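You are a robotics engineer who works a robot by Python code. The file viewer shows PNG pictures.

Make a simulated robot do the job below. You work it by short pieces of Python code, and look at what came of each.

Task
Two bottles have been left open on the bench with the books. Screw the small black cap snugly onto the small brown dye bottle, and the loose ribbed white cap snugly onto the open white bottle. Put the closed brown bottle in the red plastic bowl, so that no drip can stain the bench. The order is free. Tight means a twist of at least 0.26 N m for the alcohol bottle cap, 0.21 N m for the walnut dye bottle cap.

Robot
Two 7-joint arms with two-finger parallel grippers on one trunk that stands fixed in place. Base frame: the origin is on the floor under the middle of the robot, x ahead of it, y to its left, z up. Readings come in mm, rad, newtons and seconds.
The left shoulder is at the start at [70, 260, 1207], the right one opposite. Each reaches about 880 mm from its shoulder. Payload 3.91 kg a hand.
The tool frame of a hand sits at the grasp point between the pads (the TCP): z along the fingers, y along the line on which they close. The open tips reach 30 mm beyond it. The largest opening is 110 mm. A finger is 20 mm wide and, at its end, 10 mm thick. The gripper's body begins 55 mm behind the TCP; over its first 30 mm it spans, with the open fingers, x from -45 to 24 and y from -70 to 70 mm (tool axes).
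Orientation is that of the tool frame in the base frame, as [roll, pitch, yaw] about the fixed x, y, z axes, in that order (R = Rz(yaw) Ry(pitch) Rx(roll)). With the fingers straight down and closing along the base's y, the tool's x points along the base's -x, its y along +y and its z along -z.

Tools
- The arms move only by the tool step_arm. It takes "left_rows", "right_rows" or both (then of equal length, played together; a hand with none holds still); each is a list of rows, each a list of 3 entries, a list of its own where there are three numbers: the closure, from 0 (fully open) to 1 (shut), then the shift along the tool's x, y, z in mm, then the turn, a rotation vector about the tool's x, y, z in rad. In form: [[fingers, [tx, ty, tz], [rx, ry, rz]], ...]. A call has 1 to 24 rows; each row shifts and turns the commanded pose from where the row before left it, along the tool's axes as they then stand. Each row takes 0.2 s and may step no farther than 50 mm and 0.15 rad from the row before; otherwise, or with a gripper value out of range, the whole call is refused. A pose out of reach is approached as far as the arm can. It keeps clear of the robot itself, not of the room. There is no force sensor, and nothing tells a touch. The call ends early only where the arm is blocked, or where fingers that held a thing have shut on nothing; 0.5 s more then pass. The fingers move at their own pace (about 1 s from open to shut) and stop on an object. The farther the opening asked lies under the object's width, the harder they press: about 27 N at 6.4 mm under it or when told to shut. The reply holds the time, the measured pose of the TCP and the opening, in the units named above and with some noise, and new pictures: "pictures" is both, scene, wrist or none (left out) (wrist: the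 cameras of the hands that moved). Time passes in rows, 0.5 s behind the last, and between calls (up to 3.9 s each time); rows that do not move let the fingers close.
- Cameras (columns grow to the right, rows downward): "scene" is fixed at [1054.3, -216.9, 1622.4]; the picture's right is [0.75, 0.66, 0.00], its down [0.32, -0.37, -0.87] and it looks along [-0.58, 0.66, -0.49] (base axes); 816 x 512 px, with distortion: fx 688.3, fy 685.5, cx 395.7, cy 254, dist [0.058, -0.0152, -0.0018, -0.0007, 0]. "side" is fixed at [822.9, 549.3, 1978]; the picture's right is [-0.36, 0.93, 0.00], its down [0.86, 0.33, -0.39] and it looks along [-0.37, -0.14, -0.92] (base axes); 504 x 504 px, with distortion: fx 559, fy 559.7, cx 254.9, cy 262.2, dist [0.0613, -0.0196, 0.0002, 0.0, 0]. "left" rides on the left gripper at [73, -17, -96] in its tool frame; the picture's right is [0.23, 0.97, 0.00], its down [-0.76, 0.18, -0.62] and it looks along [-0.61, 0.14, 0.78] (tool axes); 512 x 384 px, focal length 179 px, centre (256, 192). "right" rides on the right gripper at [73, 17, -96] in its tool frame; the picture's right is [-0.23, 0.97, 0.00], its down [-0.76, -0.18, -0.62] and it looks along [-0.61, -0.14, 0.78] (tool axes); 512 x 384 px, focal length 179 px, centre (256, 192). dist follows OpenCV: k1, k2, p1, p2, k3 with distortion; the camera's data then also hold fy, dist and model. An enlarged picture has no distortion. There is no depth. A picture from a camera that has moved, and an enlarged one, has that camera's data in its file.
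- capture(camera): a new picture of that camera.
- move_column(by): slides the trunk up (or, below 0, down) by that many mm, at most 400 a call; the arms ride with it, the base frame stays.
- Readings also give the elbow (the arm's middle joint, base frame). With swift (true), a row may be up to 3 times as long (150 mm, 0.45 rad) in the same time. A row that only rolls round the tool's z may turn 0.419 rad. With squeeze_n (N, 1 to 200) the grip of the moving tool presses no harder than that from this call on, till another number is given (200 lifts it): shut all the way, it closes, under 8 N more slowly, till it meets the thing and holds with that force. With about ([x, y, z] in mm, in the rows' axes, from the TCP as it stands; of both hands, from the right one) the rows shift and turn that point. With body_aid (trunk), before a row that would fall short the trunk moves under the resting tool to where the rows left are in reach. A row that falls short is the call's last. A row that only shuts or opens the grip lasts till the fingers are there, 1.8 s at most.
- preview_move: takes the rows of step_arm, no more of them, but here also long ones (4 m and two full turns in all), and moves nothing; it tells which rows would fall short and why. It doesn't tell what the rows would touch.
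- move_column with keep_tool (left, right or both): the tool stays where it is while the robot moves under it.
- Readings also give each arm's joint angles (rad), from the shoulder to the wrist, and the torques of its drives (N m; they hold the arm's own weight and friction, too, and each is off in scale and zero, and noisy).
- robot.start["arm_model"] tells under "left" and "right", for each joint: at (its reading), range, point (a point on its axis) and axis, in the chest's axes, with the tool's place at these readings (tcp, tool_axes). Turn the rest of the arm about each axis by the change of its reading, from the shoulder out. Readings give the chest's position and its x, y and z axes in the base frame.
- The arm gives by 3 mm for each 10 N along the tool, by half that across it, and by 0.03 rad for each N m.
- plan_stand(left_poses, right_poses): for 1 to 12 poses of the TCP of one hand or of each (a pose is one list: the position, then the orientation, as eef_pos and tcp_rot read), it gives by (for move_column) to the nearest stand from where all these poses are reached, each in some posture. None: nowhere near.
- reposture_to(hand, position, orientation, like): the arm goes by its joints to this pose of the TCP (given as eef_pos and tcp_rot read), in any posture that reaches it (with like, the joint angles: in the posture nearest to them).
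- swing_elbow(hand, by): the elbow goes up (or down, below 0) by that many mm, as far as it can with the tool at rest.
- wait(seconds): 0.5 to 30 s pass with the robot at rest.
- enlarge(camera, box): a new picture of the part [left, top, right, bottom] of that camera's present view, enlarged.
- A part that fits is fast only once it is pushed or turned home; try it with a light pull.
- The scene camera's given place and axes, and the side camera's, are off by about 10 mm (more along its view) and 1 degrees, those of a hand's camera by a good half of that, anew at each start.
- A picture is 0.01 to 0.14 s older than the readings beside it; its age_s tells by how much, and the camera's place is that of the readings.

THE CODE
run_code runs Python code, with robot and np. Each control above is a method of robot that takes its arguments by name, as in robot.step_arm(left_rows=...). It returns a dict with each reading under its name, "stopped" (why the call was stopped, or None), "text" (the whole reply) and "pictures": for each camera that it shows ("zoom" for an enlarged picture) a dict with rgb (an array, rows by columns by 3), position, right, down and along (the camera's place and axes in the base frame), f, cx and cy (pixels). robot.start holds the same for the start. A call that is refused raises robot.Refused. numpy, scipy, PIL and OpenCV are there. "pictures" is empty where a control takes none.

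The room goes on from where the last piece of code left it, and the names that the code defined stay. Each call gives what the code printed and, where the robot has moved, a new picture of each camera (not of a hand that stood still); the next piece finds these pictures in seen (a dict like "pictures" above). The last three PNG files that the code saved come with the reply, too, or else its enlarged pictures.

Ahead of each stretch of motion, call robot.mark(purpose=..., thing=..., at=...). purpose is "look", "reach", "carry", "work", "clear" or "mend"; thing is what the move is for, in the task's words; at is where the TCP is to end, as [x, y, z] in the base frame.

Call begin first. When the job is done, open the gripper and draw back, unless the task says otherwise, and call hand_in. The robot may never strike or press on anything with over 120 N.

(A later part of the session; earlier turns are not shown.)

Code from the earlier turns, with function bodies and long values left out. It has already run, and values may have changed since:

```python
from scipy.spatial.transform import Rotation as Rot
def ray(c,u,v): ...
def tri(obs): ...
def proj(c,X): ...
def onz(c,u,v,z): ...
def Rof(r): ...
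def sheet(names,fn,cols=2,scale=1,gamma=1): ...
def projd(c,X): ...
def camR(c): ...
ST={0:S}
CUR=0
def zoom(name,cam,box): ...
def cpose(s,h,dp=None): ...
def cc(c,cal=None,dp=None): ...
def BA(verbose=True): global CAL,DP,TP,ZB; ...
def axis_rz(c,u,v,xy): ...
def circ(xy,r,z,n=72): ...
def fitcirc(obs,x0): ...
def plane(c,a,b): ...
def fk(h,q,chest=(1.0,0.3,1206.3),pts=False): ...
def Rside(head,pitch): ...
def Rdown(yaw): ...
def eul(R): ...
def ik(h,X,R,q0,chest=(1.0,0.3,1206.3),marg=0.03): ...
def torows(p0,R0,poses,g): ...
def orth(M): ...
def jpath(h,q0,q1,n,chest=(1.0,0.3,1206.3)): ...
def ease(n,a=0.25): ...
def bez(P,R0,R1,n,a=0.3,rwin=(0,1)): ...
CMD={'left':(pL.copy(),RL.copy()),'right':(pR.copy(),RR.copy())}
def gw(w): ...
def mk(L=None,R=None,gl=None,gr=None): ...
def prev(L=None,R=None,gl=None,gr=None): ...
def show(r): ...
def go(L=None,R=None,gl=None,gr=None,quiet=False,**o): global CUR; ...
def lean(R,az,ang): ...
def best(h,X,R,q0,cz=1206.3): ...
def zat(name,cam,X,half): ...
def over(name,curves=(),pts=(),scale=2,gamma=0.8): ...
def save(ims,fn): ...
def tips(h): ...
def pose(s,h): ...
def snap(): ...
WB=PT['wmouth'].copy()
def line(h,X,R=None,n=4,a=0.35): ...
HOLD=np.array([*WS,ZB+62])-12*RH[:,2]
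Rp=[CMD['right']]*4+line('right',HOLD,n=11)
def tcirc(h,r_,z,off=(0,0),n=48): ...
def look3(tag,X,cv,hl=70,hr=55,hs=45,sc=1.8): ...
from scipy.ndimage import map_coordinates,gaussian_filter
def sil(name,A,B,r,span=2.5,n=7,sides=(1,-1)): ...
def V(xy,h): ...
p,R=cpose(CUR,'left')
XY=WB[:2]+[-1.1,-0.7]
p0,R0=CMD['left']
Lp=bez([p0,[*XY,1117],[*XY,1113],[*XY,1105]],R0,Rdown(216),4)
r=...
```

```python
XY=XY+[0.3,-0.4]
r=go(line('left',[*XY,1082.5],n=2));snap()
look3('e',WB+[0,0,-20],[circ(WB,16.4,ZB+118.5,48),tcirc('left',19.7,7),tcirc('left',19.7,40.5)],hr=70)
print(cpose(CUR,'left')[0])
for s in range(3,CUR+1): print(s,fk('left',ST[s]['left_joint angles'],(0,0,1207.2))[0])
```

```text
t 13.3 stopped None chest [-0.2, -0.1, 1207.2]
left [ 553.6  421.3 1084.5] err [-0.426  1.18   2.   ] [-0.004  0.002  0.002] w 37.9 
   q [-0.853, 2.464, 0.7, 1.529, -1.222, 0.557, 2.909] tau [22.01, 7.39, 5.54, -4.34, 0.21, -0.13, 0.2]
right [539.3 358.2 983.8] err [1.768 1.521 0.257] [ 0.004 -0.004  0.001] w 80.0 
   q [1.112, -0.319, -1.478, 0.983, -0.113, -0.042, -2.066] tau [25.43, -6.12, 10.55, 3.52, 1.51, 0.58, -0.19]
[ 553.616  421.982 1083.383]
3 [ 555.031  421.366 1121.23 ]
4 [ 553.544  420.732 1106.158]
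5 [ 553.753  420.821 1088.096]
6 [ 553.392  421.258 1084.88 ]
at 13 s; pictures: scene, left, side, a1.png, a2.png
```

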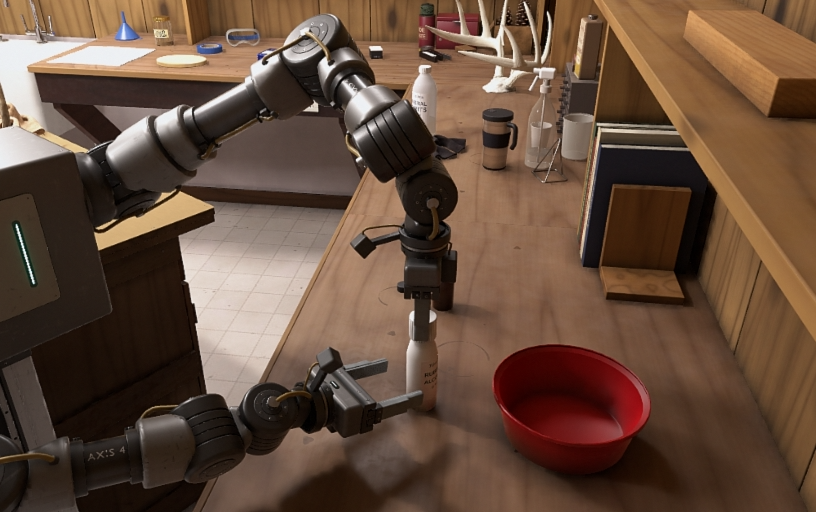

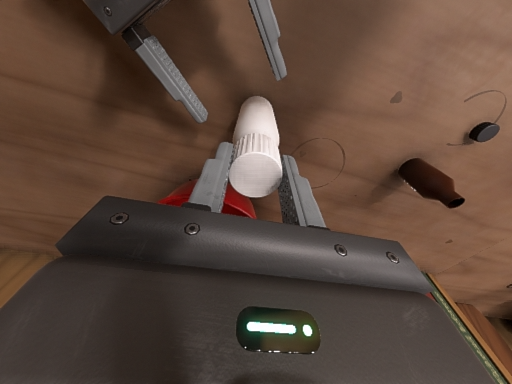

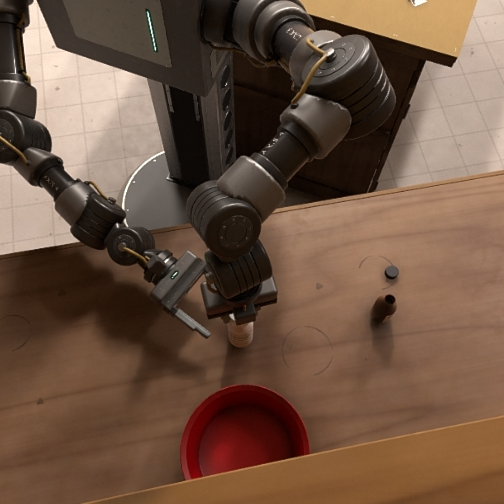

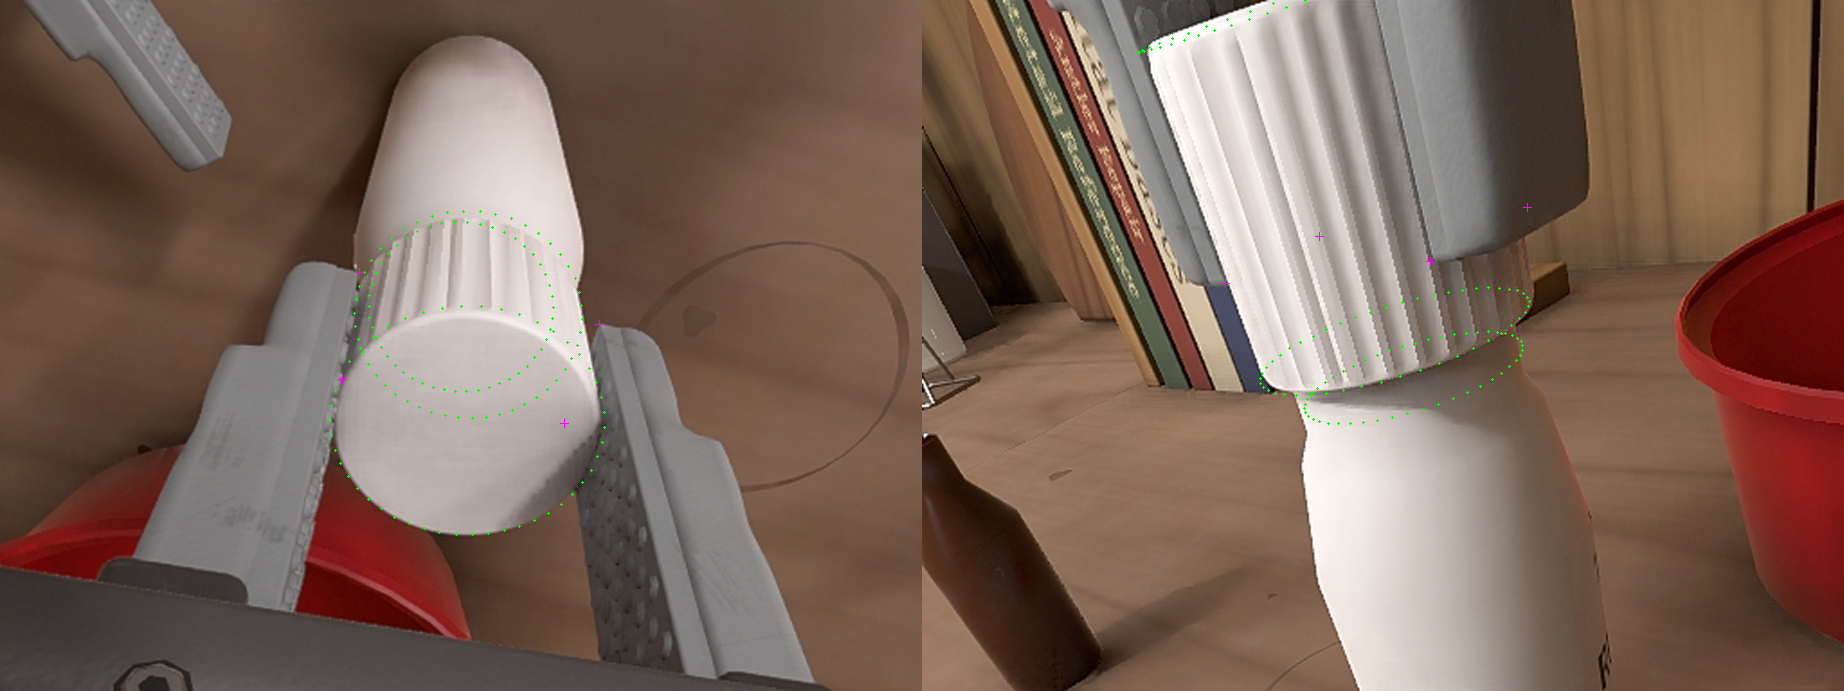

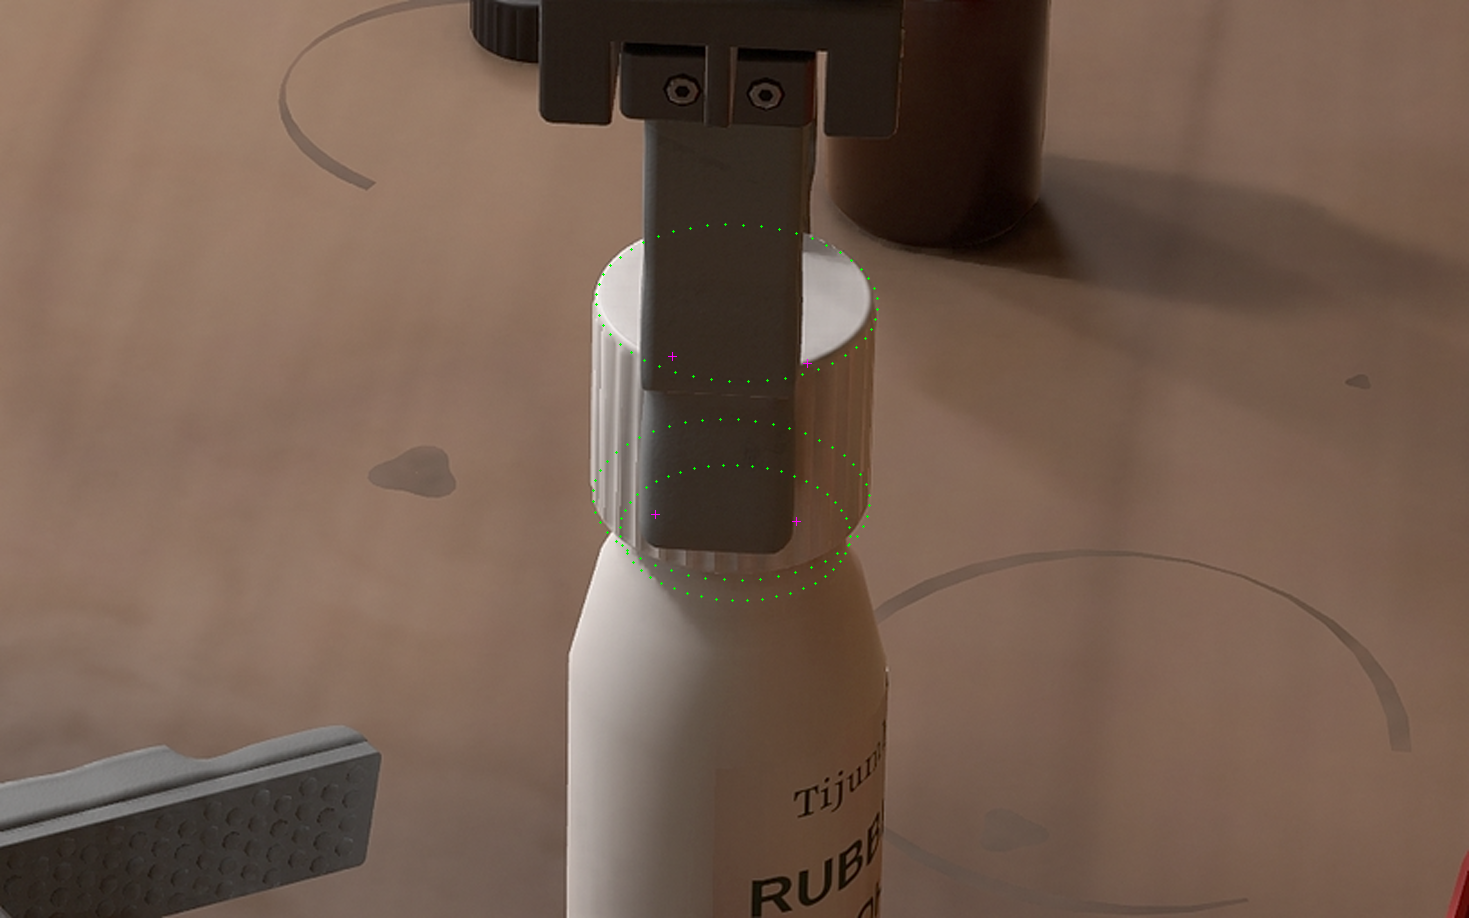

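```python
def torows(p0,R0,poses,g):
    rows=[];p,R=p0,R0
    for i,(X,Rn) in enumerate(poses):
        gi=g[i] if hasattr(g,'__len__') else g
        rows.append([float(gi),[round(float(a),4)+0. for a in R.T@(X-p)],[round(float(a),6)+0. for a in Rot.from_matrix(R.T@Rn).as_rotvec()]]);p,R=X,Rn
    return rows
def twist(steps):
    p,R=CMD['left'];o=[]
    for s in steps:
        a,dz=s if isinstance(s,tuple) else (s,0)
        p=p+R[:,2]*dz;R=R@Rot.from_rotvec([0,0,a]).as_matrix();o.append((p,R))
    return o
robot.mark(purpose='work',thing='ribbed white cap',at=[float(a) for a in (*XY,1082)])
r=go(twist([(0.14,1.5),0.3,0.35,0.35,0.3]));snap()
look3('f',WB+[0,0,-40],[circ(WB,16.4,ZB+118.5,48),tcirc('left',19.7,7),tcirc('left',19.7,40.5)],hr=80,hs=60,sc=1.5)
print(cpose(CUR,'left')[0],fk('left',r['left_joint angles'],(0,0,1207.2))[0])
```

```text
t 14.7 stopped None chest [-0.7, -0.7, 1206.8]
left [ 554.1  421.  1084.1] err [0.074 0.88  3.1  ] [-0.007  0.001  0.002] w 37.9 
   q [-0.798, 2.519, 0.553, 1.555, -1.077, 0.616, 1.531] tau [21.01, 7.56, 4.6, -4.76, 0.08, -0.32, 0.03]
right [538.9 357.7 984.2] err [1.368 1.021 0.657] [ 0.005 -0.004  0.003] w 80.0 
   q [1.112, -0.319, -1.478, 0.984, -0.115, -0.042, -2.066] tau [25.59, -6.25, 10.73, 3.21, 1.45, 0.52, -0.15]
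[ 554.016  420.544 1083.537] [ 554.284  419.609 1084.276]
at 15 s; pictures: scene, left, side, a1.png, a2.png
```

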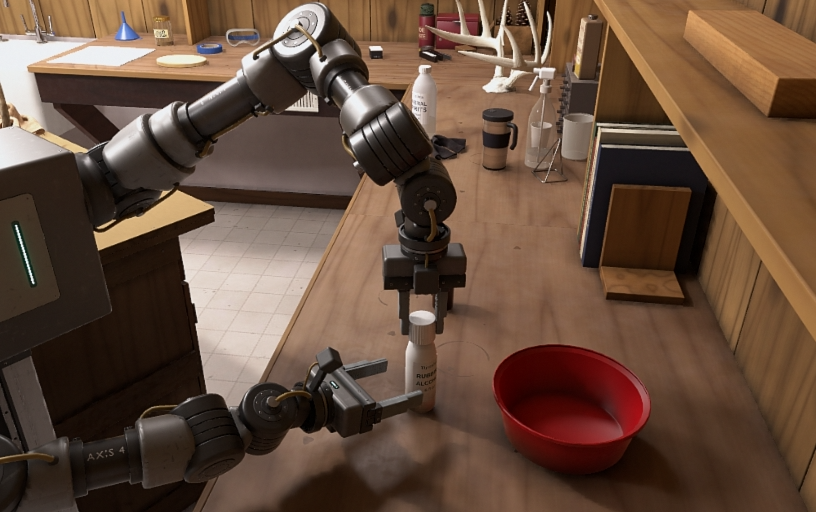

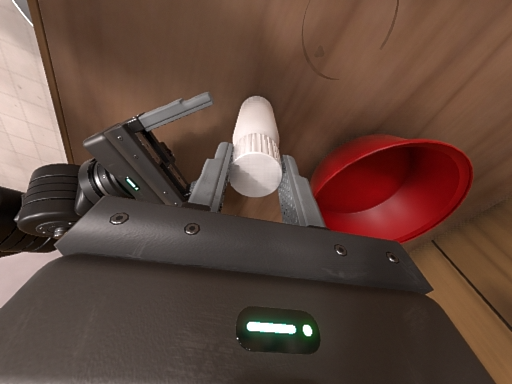

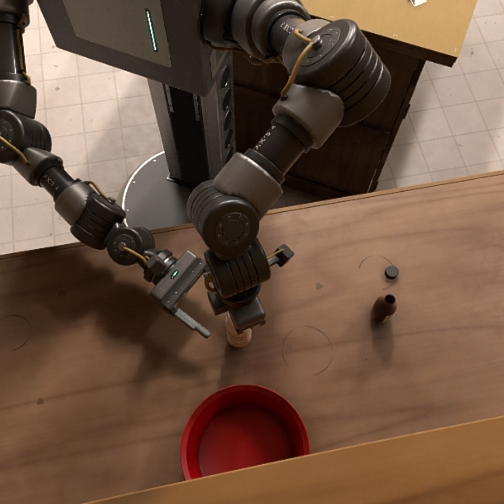

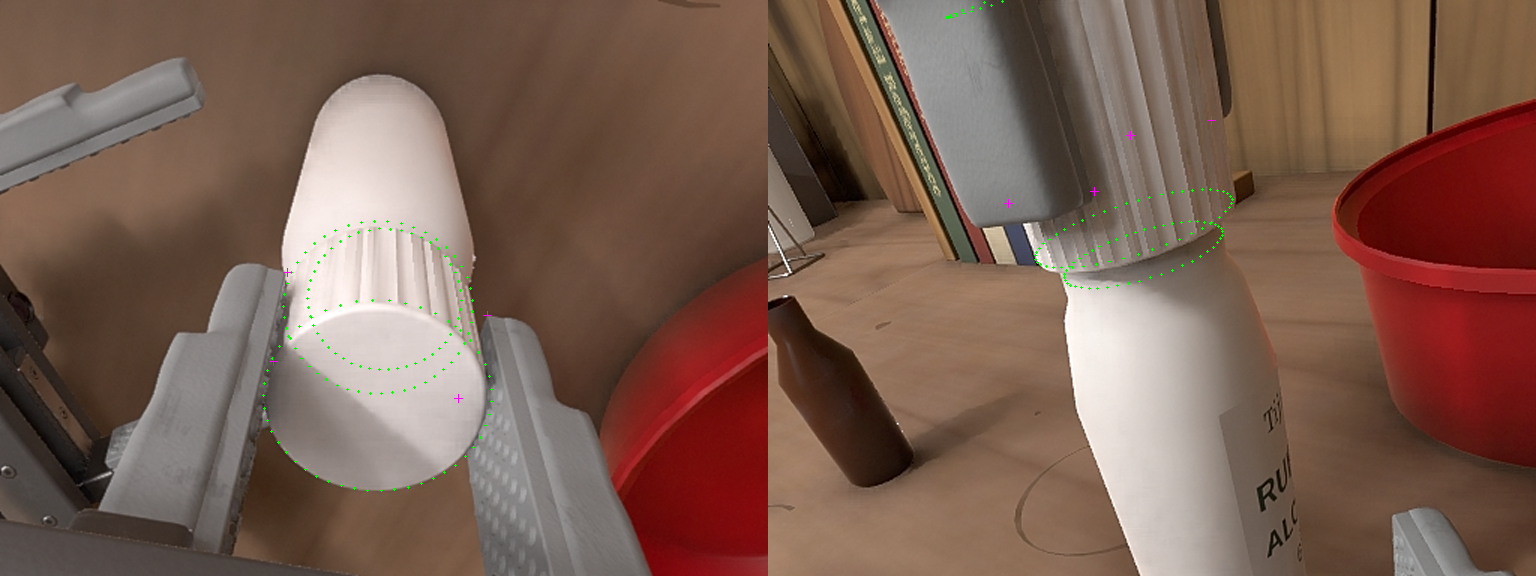

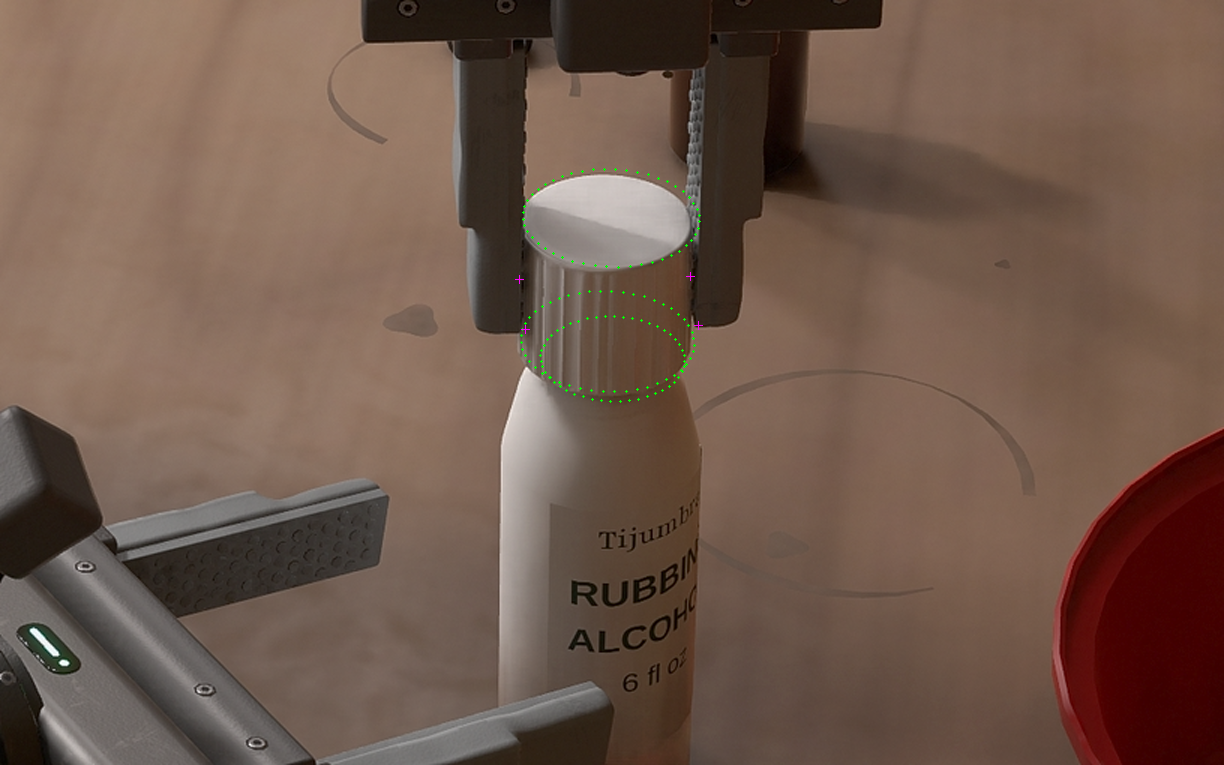

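```python
zat('f_r2','right',V(WB,60),90);zat('f_d','side',V(WB,50),42)
for nm,hs in [('f_s',[(80,94),(50,64)]),('f_r2',[(80,94),(45,60),(8,20)]),('f_l',[(70,90),(10,30)]),('f_d',[(8,40)])]:
    for a,b in hs: print(nm,a,b,sil(nm,V(WB,a),V(WB,b),22.6,span=5.5))
save([over('f_r2',[circ(WB,22.6,ZB,48)],[],1.5),over('f_d',[circ(WB,22.6,ZB,48)],[],1.2)],'a1.png')
```

```text
f_s 80 94 (array([ 0.786,  0.618, -0.   ]), np.float64(-1.974999999999993), np.float64(23.12499999999998), array([0.046, 0.025]))
f_s 50 64 (array([ 0.786,  0.618, -0.   ]), np.float64(-2.199999999999992), np.float64(22.99999999999998), array([1.415, 0.032]))
f_r2 80 94 (array([ 0.989, -0.151,  0.   ]), np.float64(-0.04999999999999982), np.float64(23.449999999999978), array([1.054, 0.036]))
f_r2 45 60 (array([ 0.989, -0.151,  0.   ]), np.float64(-2.0999999999999925), np.float64(21.349999999999987), array([2.472, 0.036]))
f_r2 8 20 (array([ 0.989, -0.151,  0.   ]), np.float64(0.07499999999999973), np.float64(23.47499999999998), array([0.07 , 0.032]))
f_l 70 90 (array([-0.554, -0.832,  0.   ]), np.float64(1.5499999999999945), np.float64(22.59999999999998), array([0.   , 0.044]))
f_l 10 30 (array([-0.554, -0.832,  0.   ]), np.float64(1.7749999999999937), np.float64(22.474999999999984), array([0.023, 0.052]))
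f_d 8 40 (array([-0.416,  0.909,  0.   ]), np.float64(-3.074999999999989), np.float64(22.92499999999998), array([0.075, 2.207]))
at 15 s; pictures: a1.png
```

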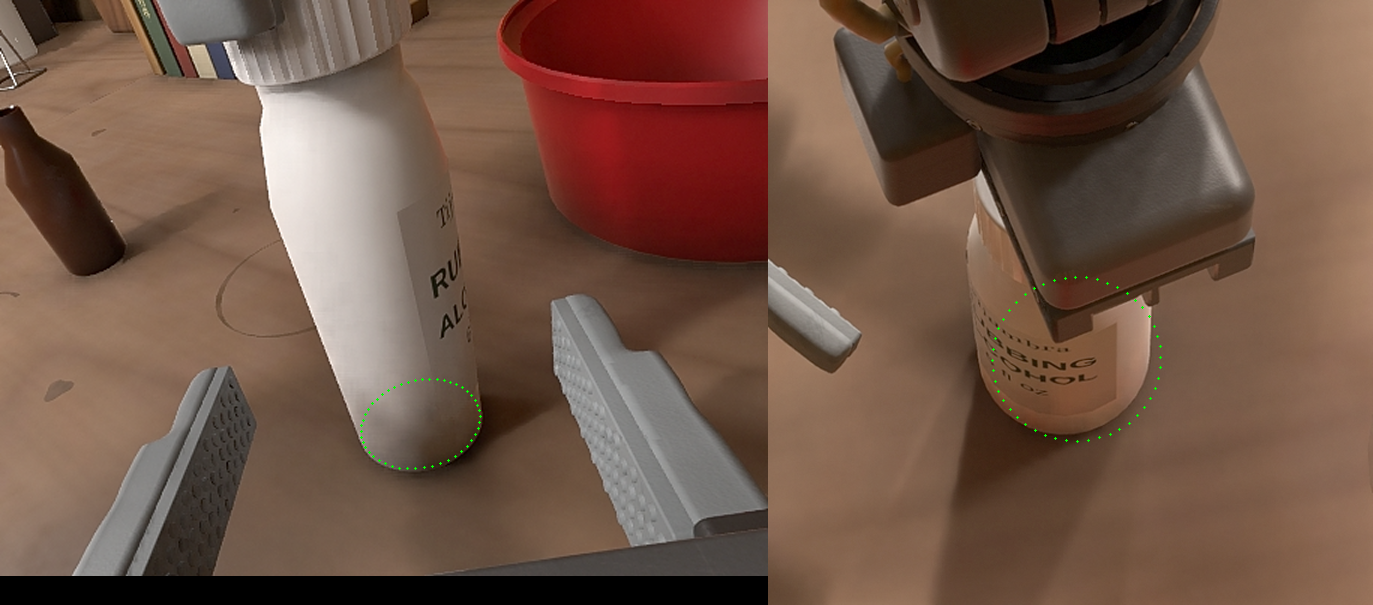

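```python
pr,Rr=cpose(CUR,'right');WS=(pr+12*Rr[:,2])[:2];print(WS)
robot.mark(purpose='carry',thing='white bottle',at=[float(a) for a in (*WS,1083)])
r=go(line('left',[*XY,1088],n=2));snap()
zat('g_r2','right',V(WB,60),90);zat('g_s','scene',WB+[0,0,-40],60)
save([over('g_r2',[circ(WB,22.6,ZB,48)],[],1.5),over('g_s',[circ(WB,16.4,ZB+118.5,48)],[],1.5)],'a1.png')
```

```text
[541.599 368.277]
t 16.2 stopped None chest [0.5, 0.2, 1206.7]
left [ 553.6  421.7 1087.9] err [-0.426  1.58  -0.1  ] [-0.003 -0.     0.003] w 37.9 
   q [-0.787, 2.52, 0.55, 1.557, -1.084, 0.62, 1.529] tau [24.05, 7.83, 5.62, -5.38, -0.1, -0.08, 0.17]
right [539.5 358.3 983.7] err [1.968 1.621 0.157] [ 0.005 -0.004 -0.   ] w 80.0 
   q [1.112, -0.318, -1.478, 0.984, -0.115, -0.042, -2.066] tau [25.21, -6.14, 10.89, 3.52, 1.48, 0.59, -0.16]
at 16 s; pictures: scene, left, side, a1.png
```

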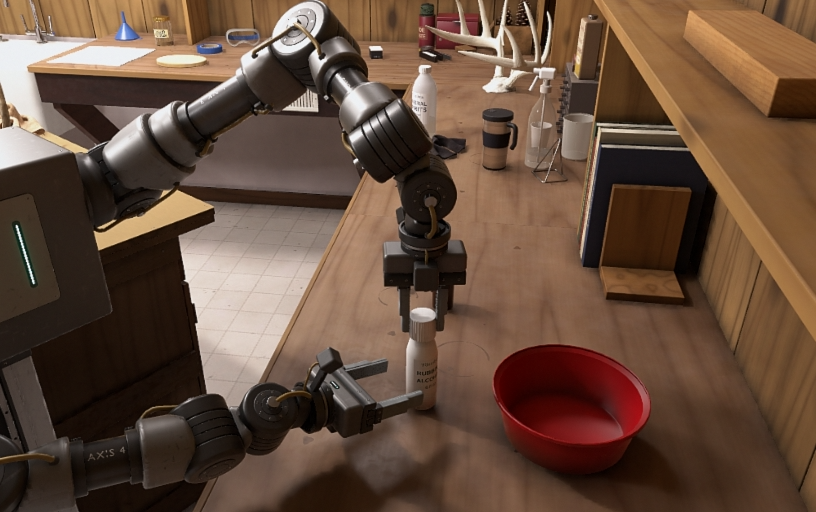

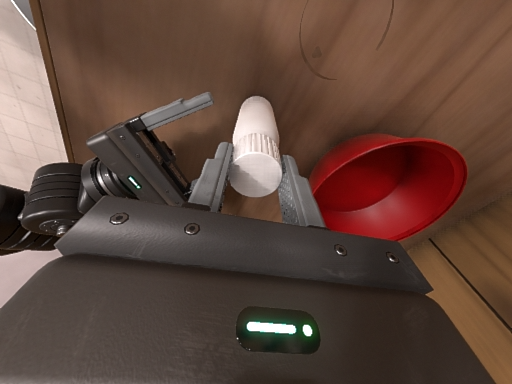

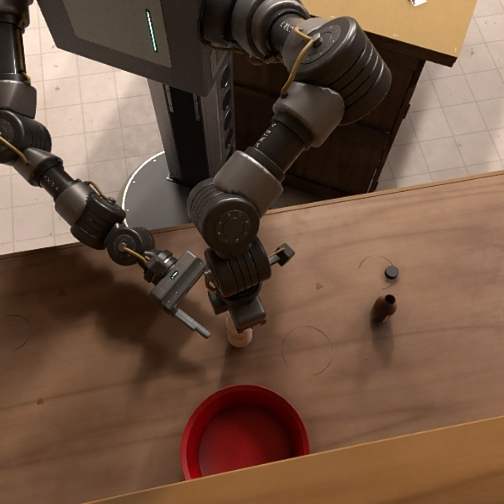

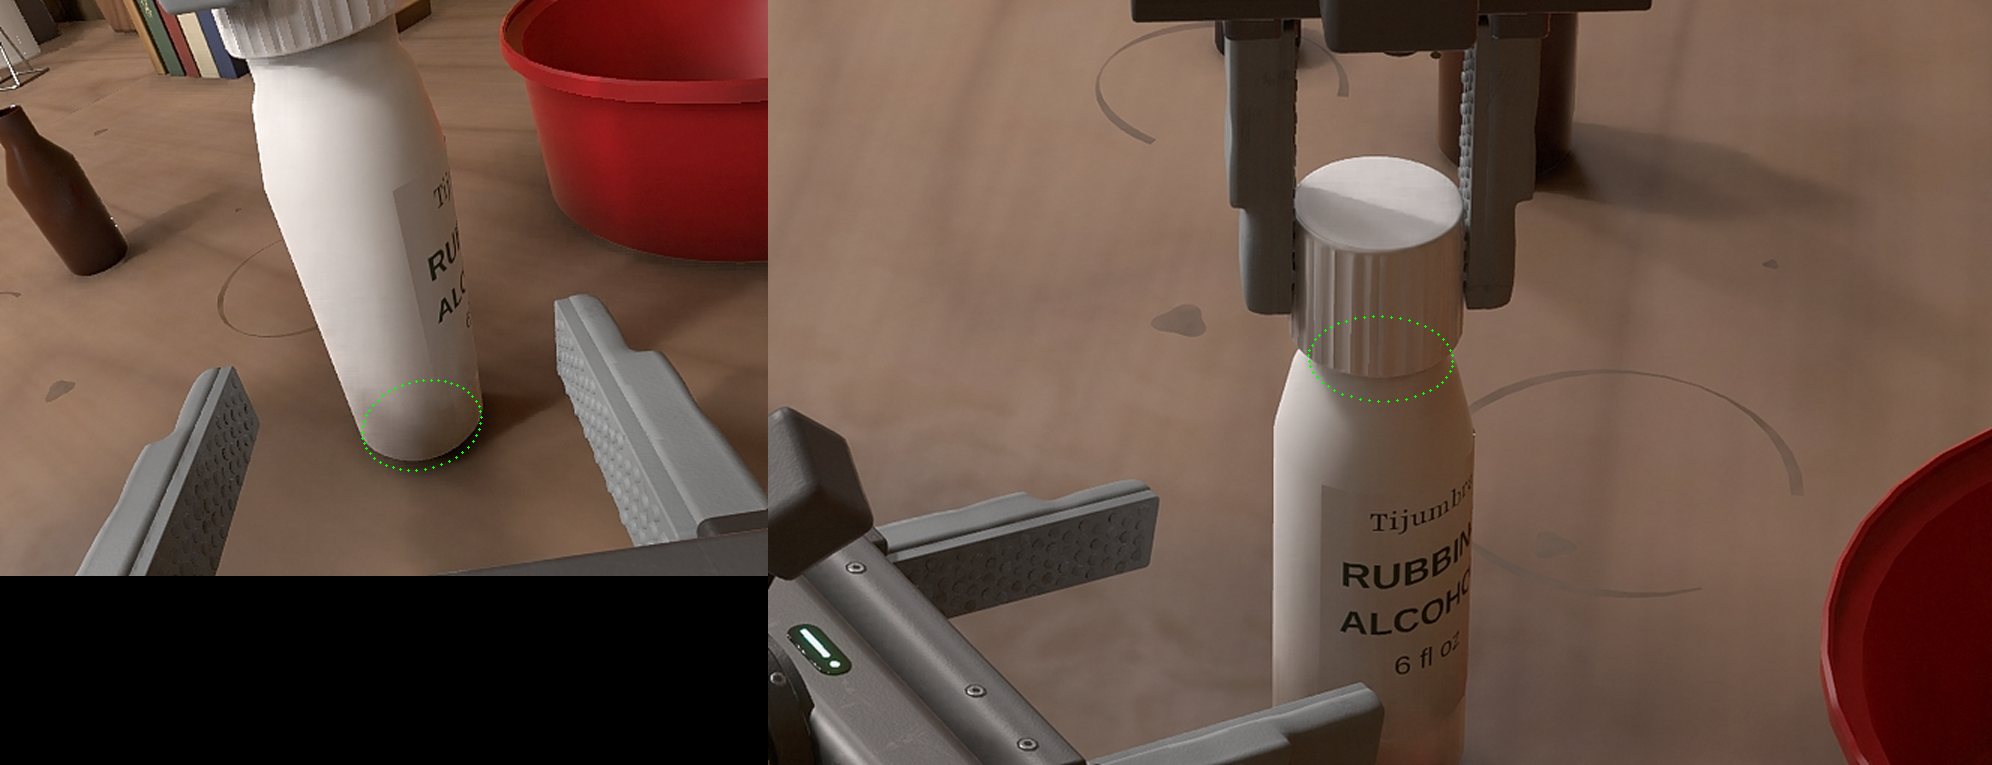

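```python
p0,R0=CMD['left'];XS=np.array([541.0,368.2])
Lp=bez([p0,[*(0.7*XY+0.3*XS),1091],[*XS,1092],[*XS,1083.2]],R0,R0@Rot.from_rotvec([0,0,-0.7]).as_matrix(),9,rwin=(0,0.93))
Rp=[CMD['right']]*9
prev(Lp,Rp,gr=gw(66))
r=go(Lp,Rp,gr=gw(66));snap()
zat('h_r','right',V(XS,60),100);zat('h_s','scene',V(XS,90),70);zat('h_l','left',V(XS,90),70)
for nm,hs in [('h_s',[(80,94)]),('h_r',[(80,94),(45,60),(8,20)]),('h_l',[(70,90),(10,30)])]:
    for a,b in hs: print(nm,a,b,sil(nm,V(XS,a),V(XS,b),22.8,span=3.5))
pr,Rr=cpose(CUR,'right');print(pr+12*Rr[:,2])
save([over('h_r',[circ(XS,22.6,ZB,48)],tips('right'),1.5),over('h_s',[circ(XS,22.6,ZB,48)],tips('right'),1.3)],'a1.png')
```

```text
left_rows 9 max step 8.8 0.119
right_rows 9 max step 0.0 0.0
every row is in reach
t 18.5 stopped None chest [0.4, 0.1, 1206.8]
left [ 540.8  369.1 1084.5] err [-0.2  0.9  1.3] [-0.004  0.004 -0.002] w 37.9 
   q [-0.84, 2.503, 0.754, 1.67, -1.187, 0.536, 2.353] tau [23.18, 7.29, 5.73, -5.23, 0.11, -0.03, 0.07]
right [539.2 358.3 985.3] err [1.668 1.621 1.757] [ 0.005 -0.004  0.001] w 66.3 
   q [1.112, -0.318, -1.478, 0.986, -0.113, -0.044, -2.066] tau [25.33, -6.43, 10.73, 3.47, 1.48, 0.58, -0.16]
h_s 80 94 (array([ 0.751,  0.66 , -0.   ]), np.float64(0.2499999999999991), np.float64(23.049999999999986), array([0.195, 0.032]))
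h_r 80 94 (array([ 0.996, -0.091,  0.   ]), np.float64(0.4499999999999984), np.float64(22.849999999999987), array([0.056, 0.027]))
h_r 45 60 (array([ 0.996, -0.091,  0.   ]), np.float64(0.4249999999999985), np.float64(22.82499999999999), array([0.618, 1.012]))
h_r 8 20 (array([ 0.996, -0.091,  0.   ]), np.float64(0.32499999999999885), np.float64(22.774999999999988), array([0.058, 0.027]))
h_l 70 90 (array([ 0.095, -0.995,  0.   ]), np.float64(0.09999999999999964), np.float64(22.849999999999987), array([0.023, 0.023]))
h_l 10 30 (array([ 0.095, -0.995,  0.   ]), np.float64(0.12499999999999956), np.float64(22.774999999999988), array([0.058, 0.038]))
[541.886 369.521 982.319]
at 18 s; pictures: scene, right, left, side, a1.png
```

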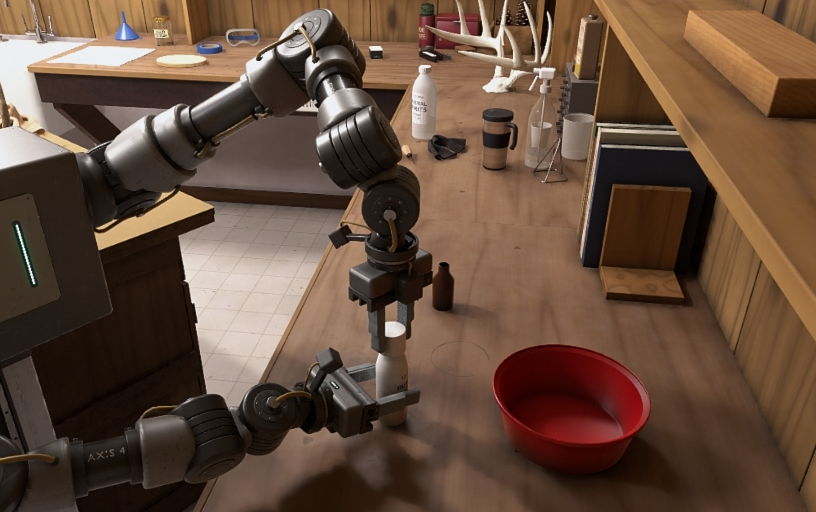

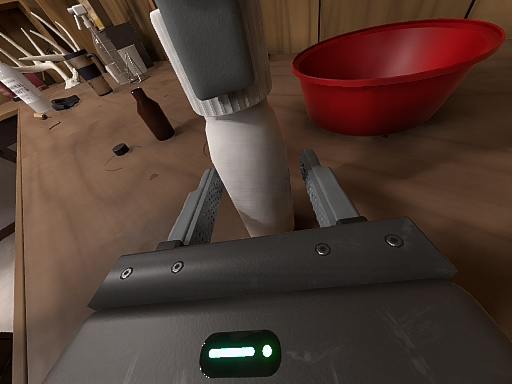

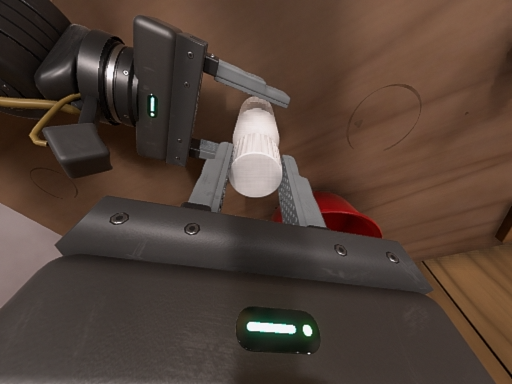

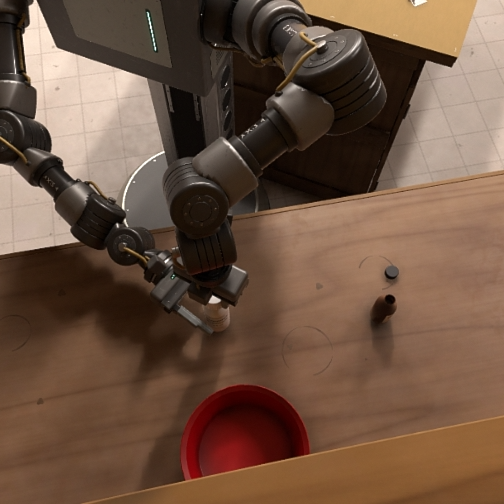

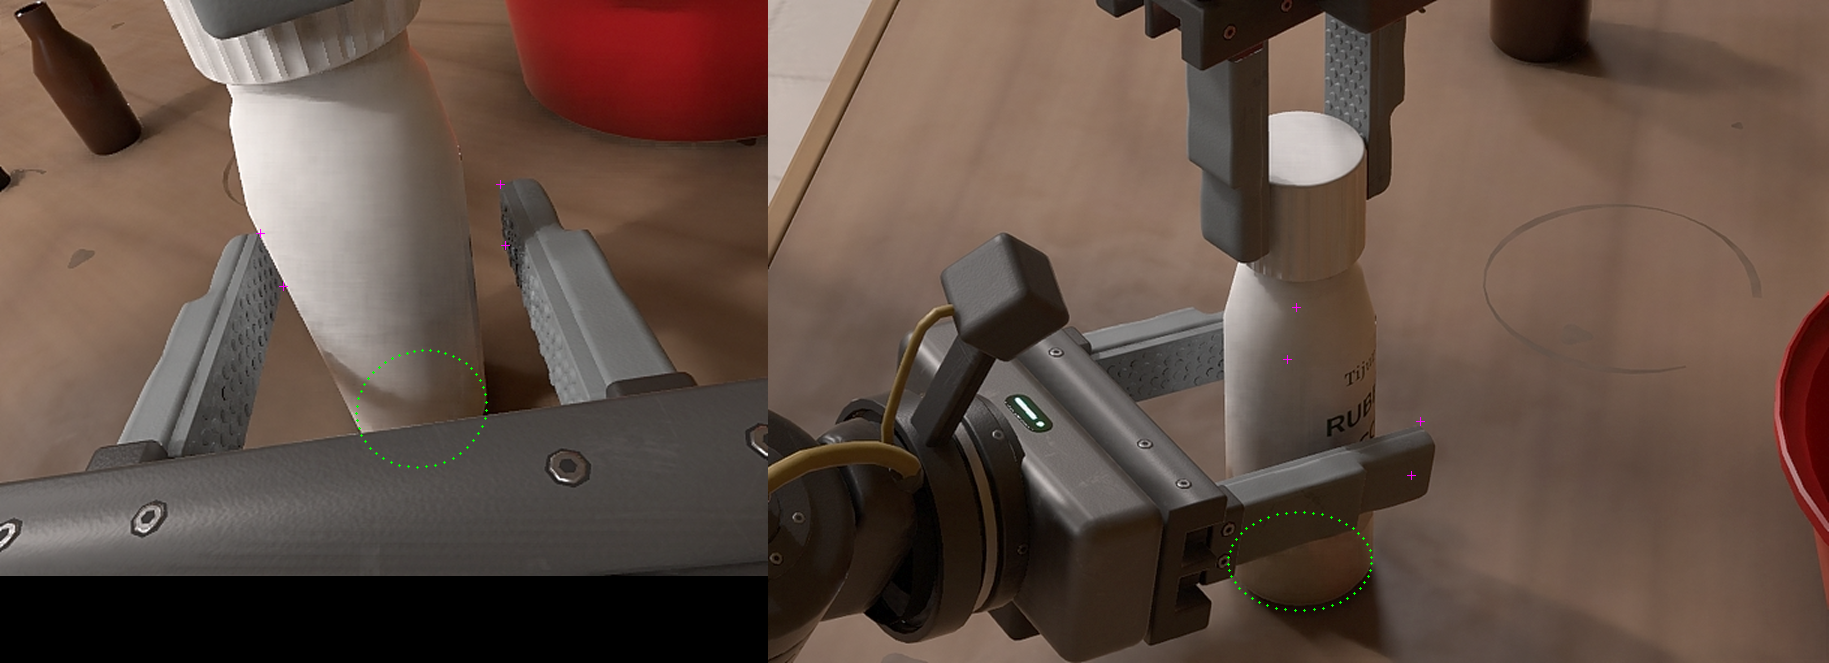

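```python
robot.mark(purpose='reach',thing='white bottle',at=[float(a) for a in HOLD])
r=go(None,[CMD['right']],gr=1.0)
robot.mark(purpose='work',thing='ribbed white cap',at=[float(a) for a in (*XS,1081)])
r=go(twist([(0.14,1.2),0.3]+[0.4]*6+[0.3,(0.14,0.6)]),squeeze_n=15);snap()
print(fk('left',r['left_joint angles'],(0,0,1207.2))[0])
zat('i_r','right',V(XS,60),100);zat('i_s','scene',V(XS,90),70);zat('i_l','left',V(XS,90),70)
save([over('h_l',[],[],1.5),over('i_l',[],[],1.5)],'a2.png')
save([over('i_r',[circ(XS,22.6,ZB,48)],tips('right'),1.5),over('i_s',[circ(XS,22.6,ZB,48)],tips('right'),1.3)],'a1.png')
```

```text
t 19.7 stopped None chest [0.4, 0.2, 1206.8]
left [ 540.8  369.  1084.1] err [-0.2  0.8  0.9] [-0.004  0.004 -0.002] w 37.9 
   q [-0.841, 2.503, 0.754, 1.672, -1.185, 0.536, 2.354] tau [23.09, 6.9, 6.35, -5.51, -0.01, -0.11, 0.15]
right [539.  358.6 985.5] err [1.468 1.921 1.957] [ 0.004 -0.002  0.004] w 45.0 
   q [1.112, -0.318, -1.478, 0.986, -0.115, -0.044, -2.065] tau [25.38, -6.14, 10.24, 3.2, 1.28, 0.49, -0.18]
t 22.2 stopped None chest [0.1, 1.5, 1207.2]
left [ 541.3  368.6 1082.6] err [0.3 0.4 1.2] [ 0.    -0.006 -0.001] w 38.0 
   q [-0.822, 2.513, 0.71, 1.689, -1.136, 0.532, -0.902] tau [22.39, 6.95, 5.47, -3.52, -0.49, 0.5, 0.08]
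right [538.4 359.5 983.9] err [0.868 2.821 0.357] [-0.001 -0.006  0.007] w 45.0 
   q [1.112, -0.319, -1.48, 0.988, -0.115, -0.045, -2.068] tau [25.74, -4.4, 11.71, 2.72, 1.94, 0.12, -0.02]
[ 540.688  368.363 1082.892]
at 22 s; pictures: scene, right, left, side, a2.png, a1.png
```

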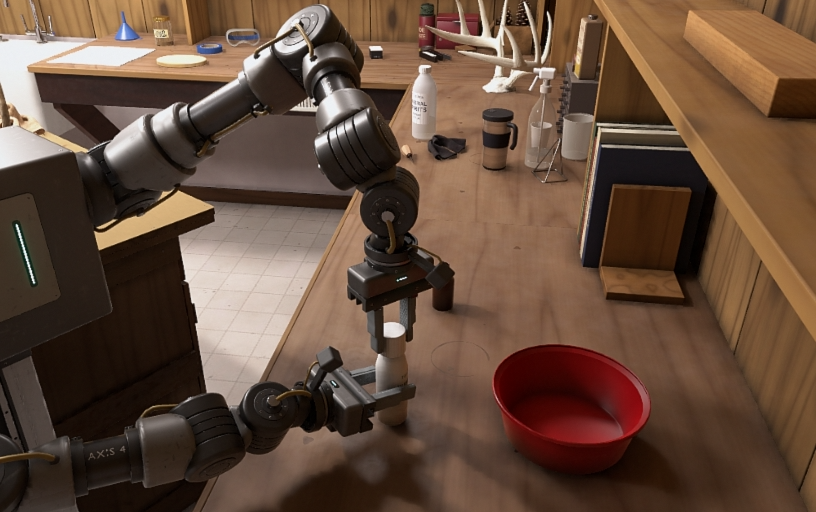

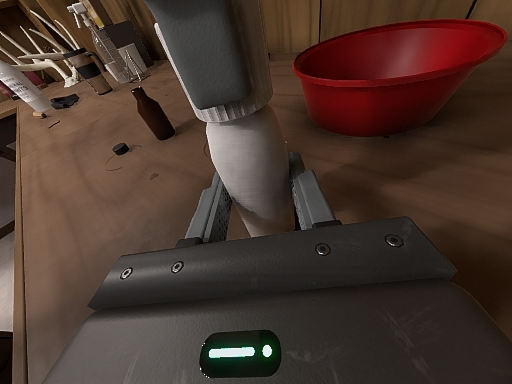

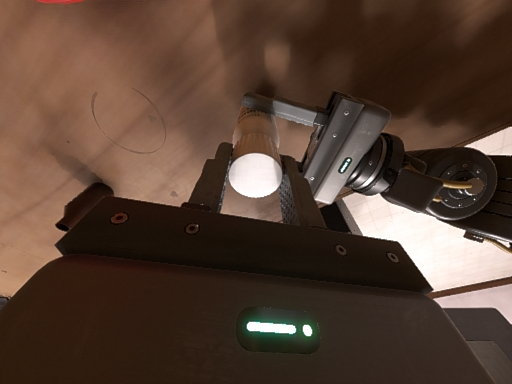

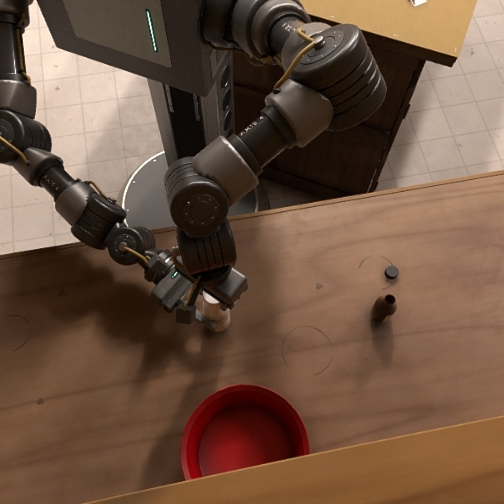

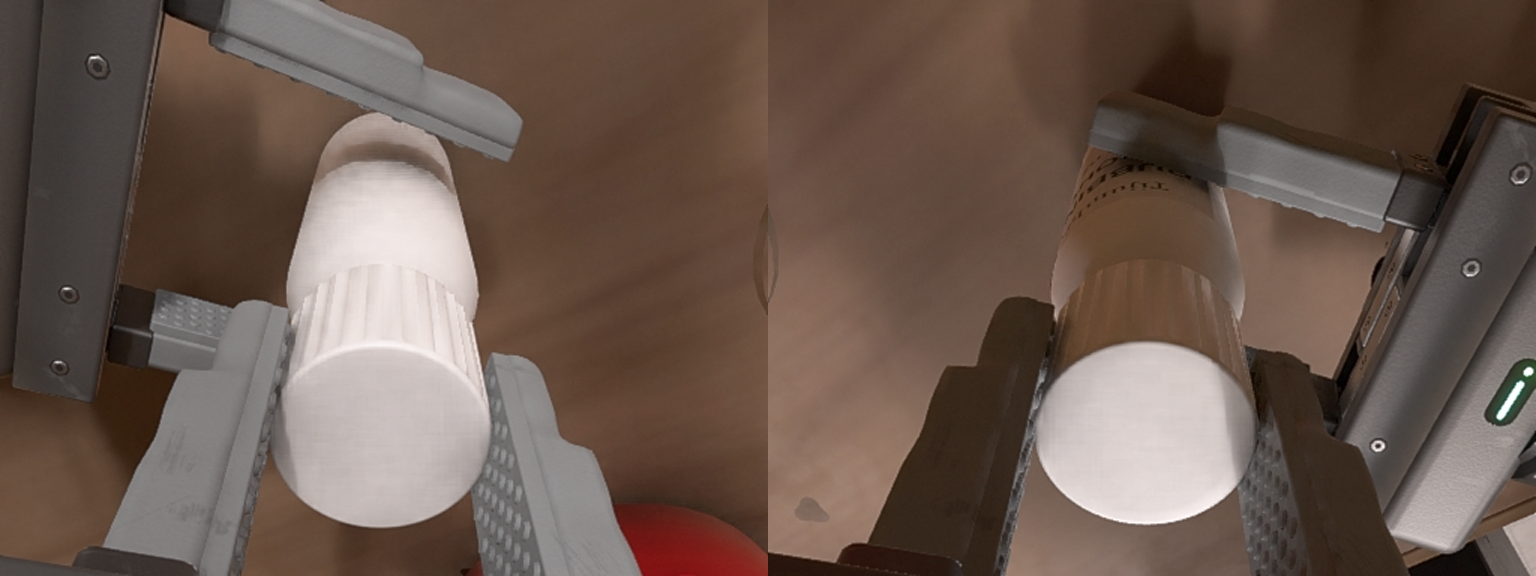

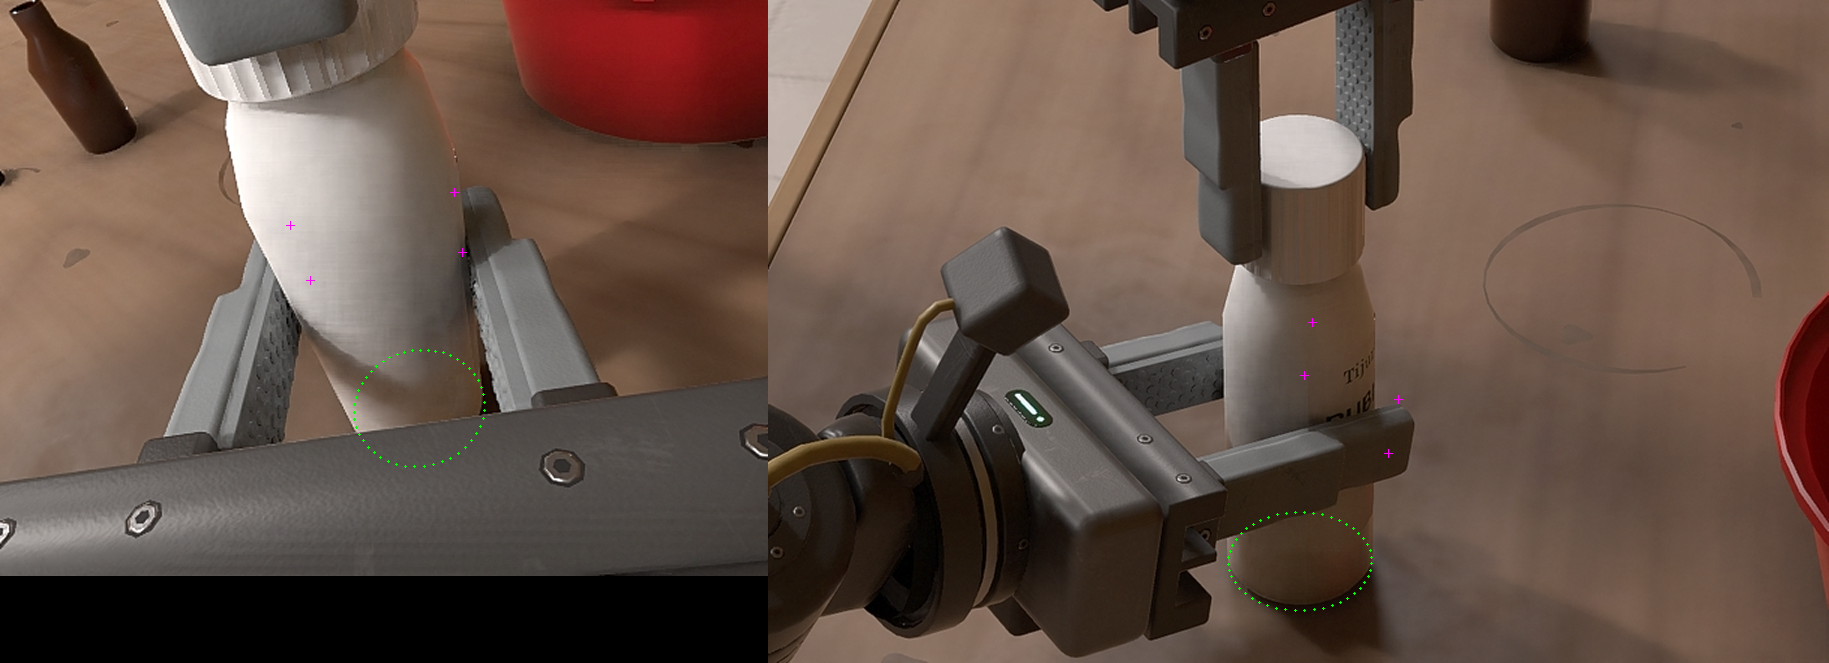

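```python
def brief(r): print(r['time_s'],'q7',r['left_joint angles'][6],'tauL',r['left_joint torques'],'tauR',r['right_joint torques'][4:],'z',round(fk('left',r['left_joint angles'],np.array(r['chest position']))[0][2],1),'w',r['left_gripper_width'])
for i in range(6):
    if ST[CUR]['left_joint angles'][6]<-2.62: break
    r=go(twist([0.3]),quiet=True);brief(r)
    if r['left_joint torques'][6]<-0.05 or r['stopped']: break
snap();zat('j_r','right',V(XS,60),100);zat('j_s','scene',V(XS,90),70);zat('j_l','left',V(XS,90),70)
save([over('i_l',[],[],1.5),over('j_l',[],[],1.5)],'a2.png')
save([over('j_r',[],[],1.5),over('j_s',[],[],1.3)],'a1.png')
```

```text
22.7 q7 -1.176 tauL [22.34, 6.29, 5.03, -3.37, -0.5, 0.52, -0.44] tauR [1.97, 0.31, -0.07] z 1083.1 w 38.0
at 23 s; pictures: scene, left, side, a2.png, a1.png
```

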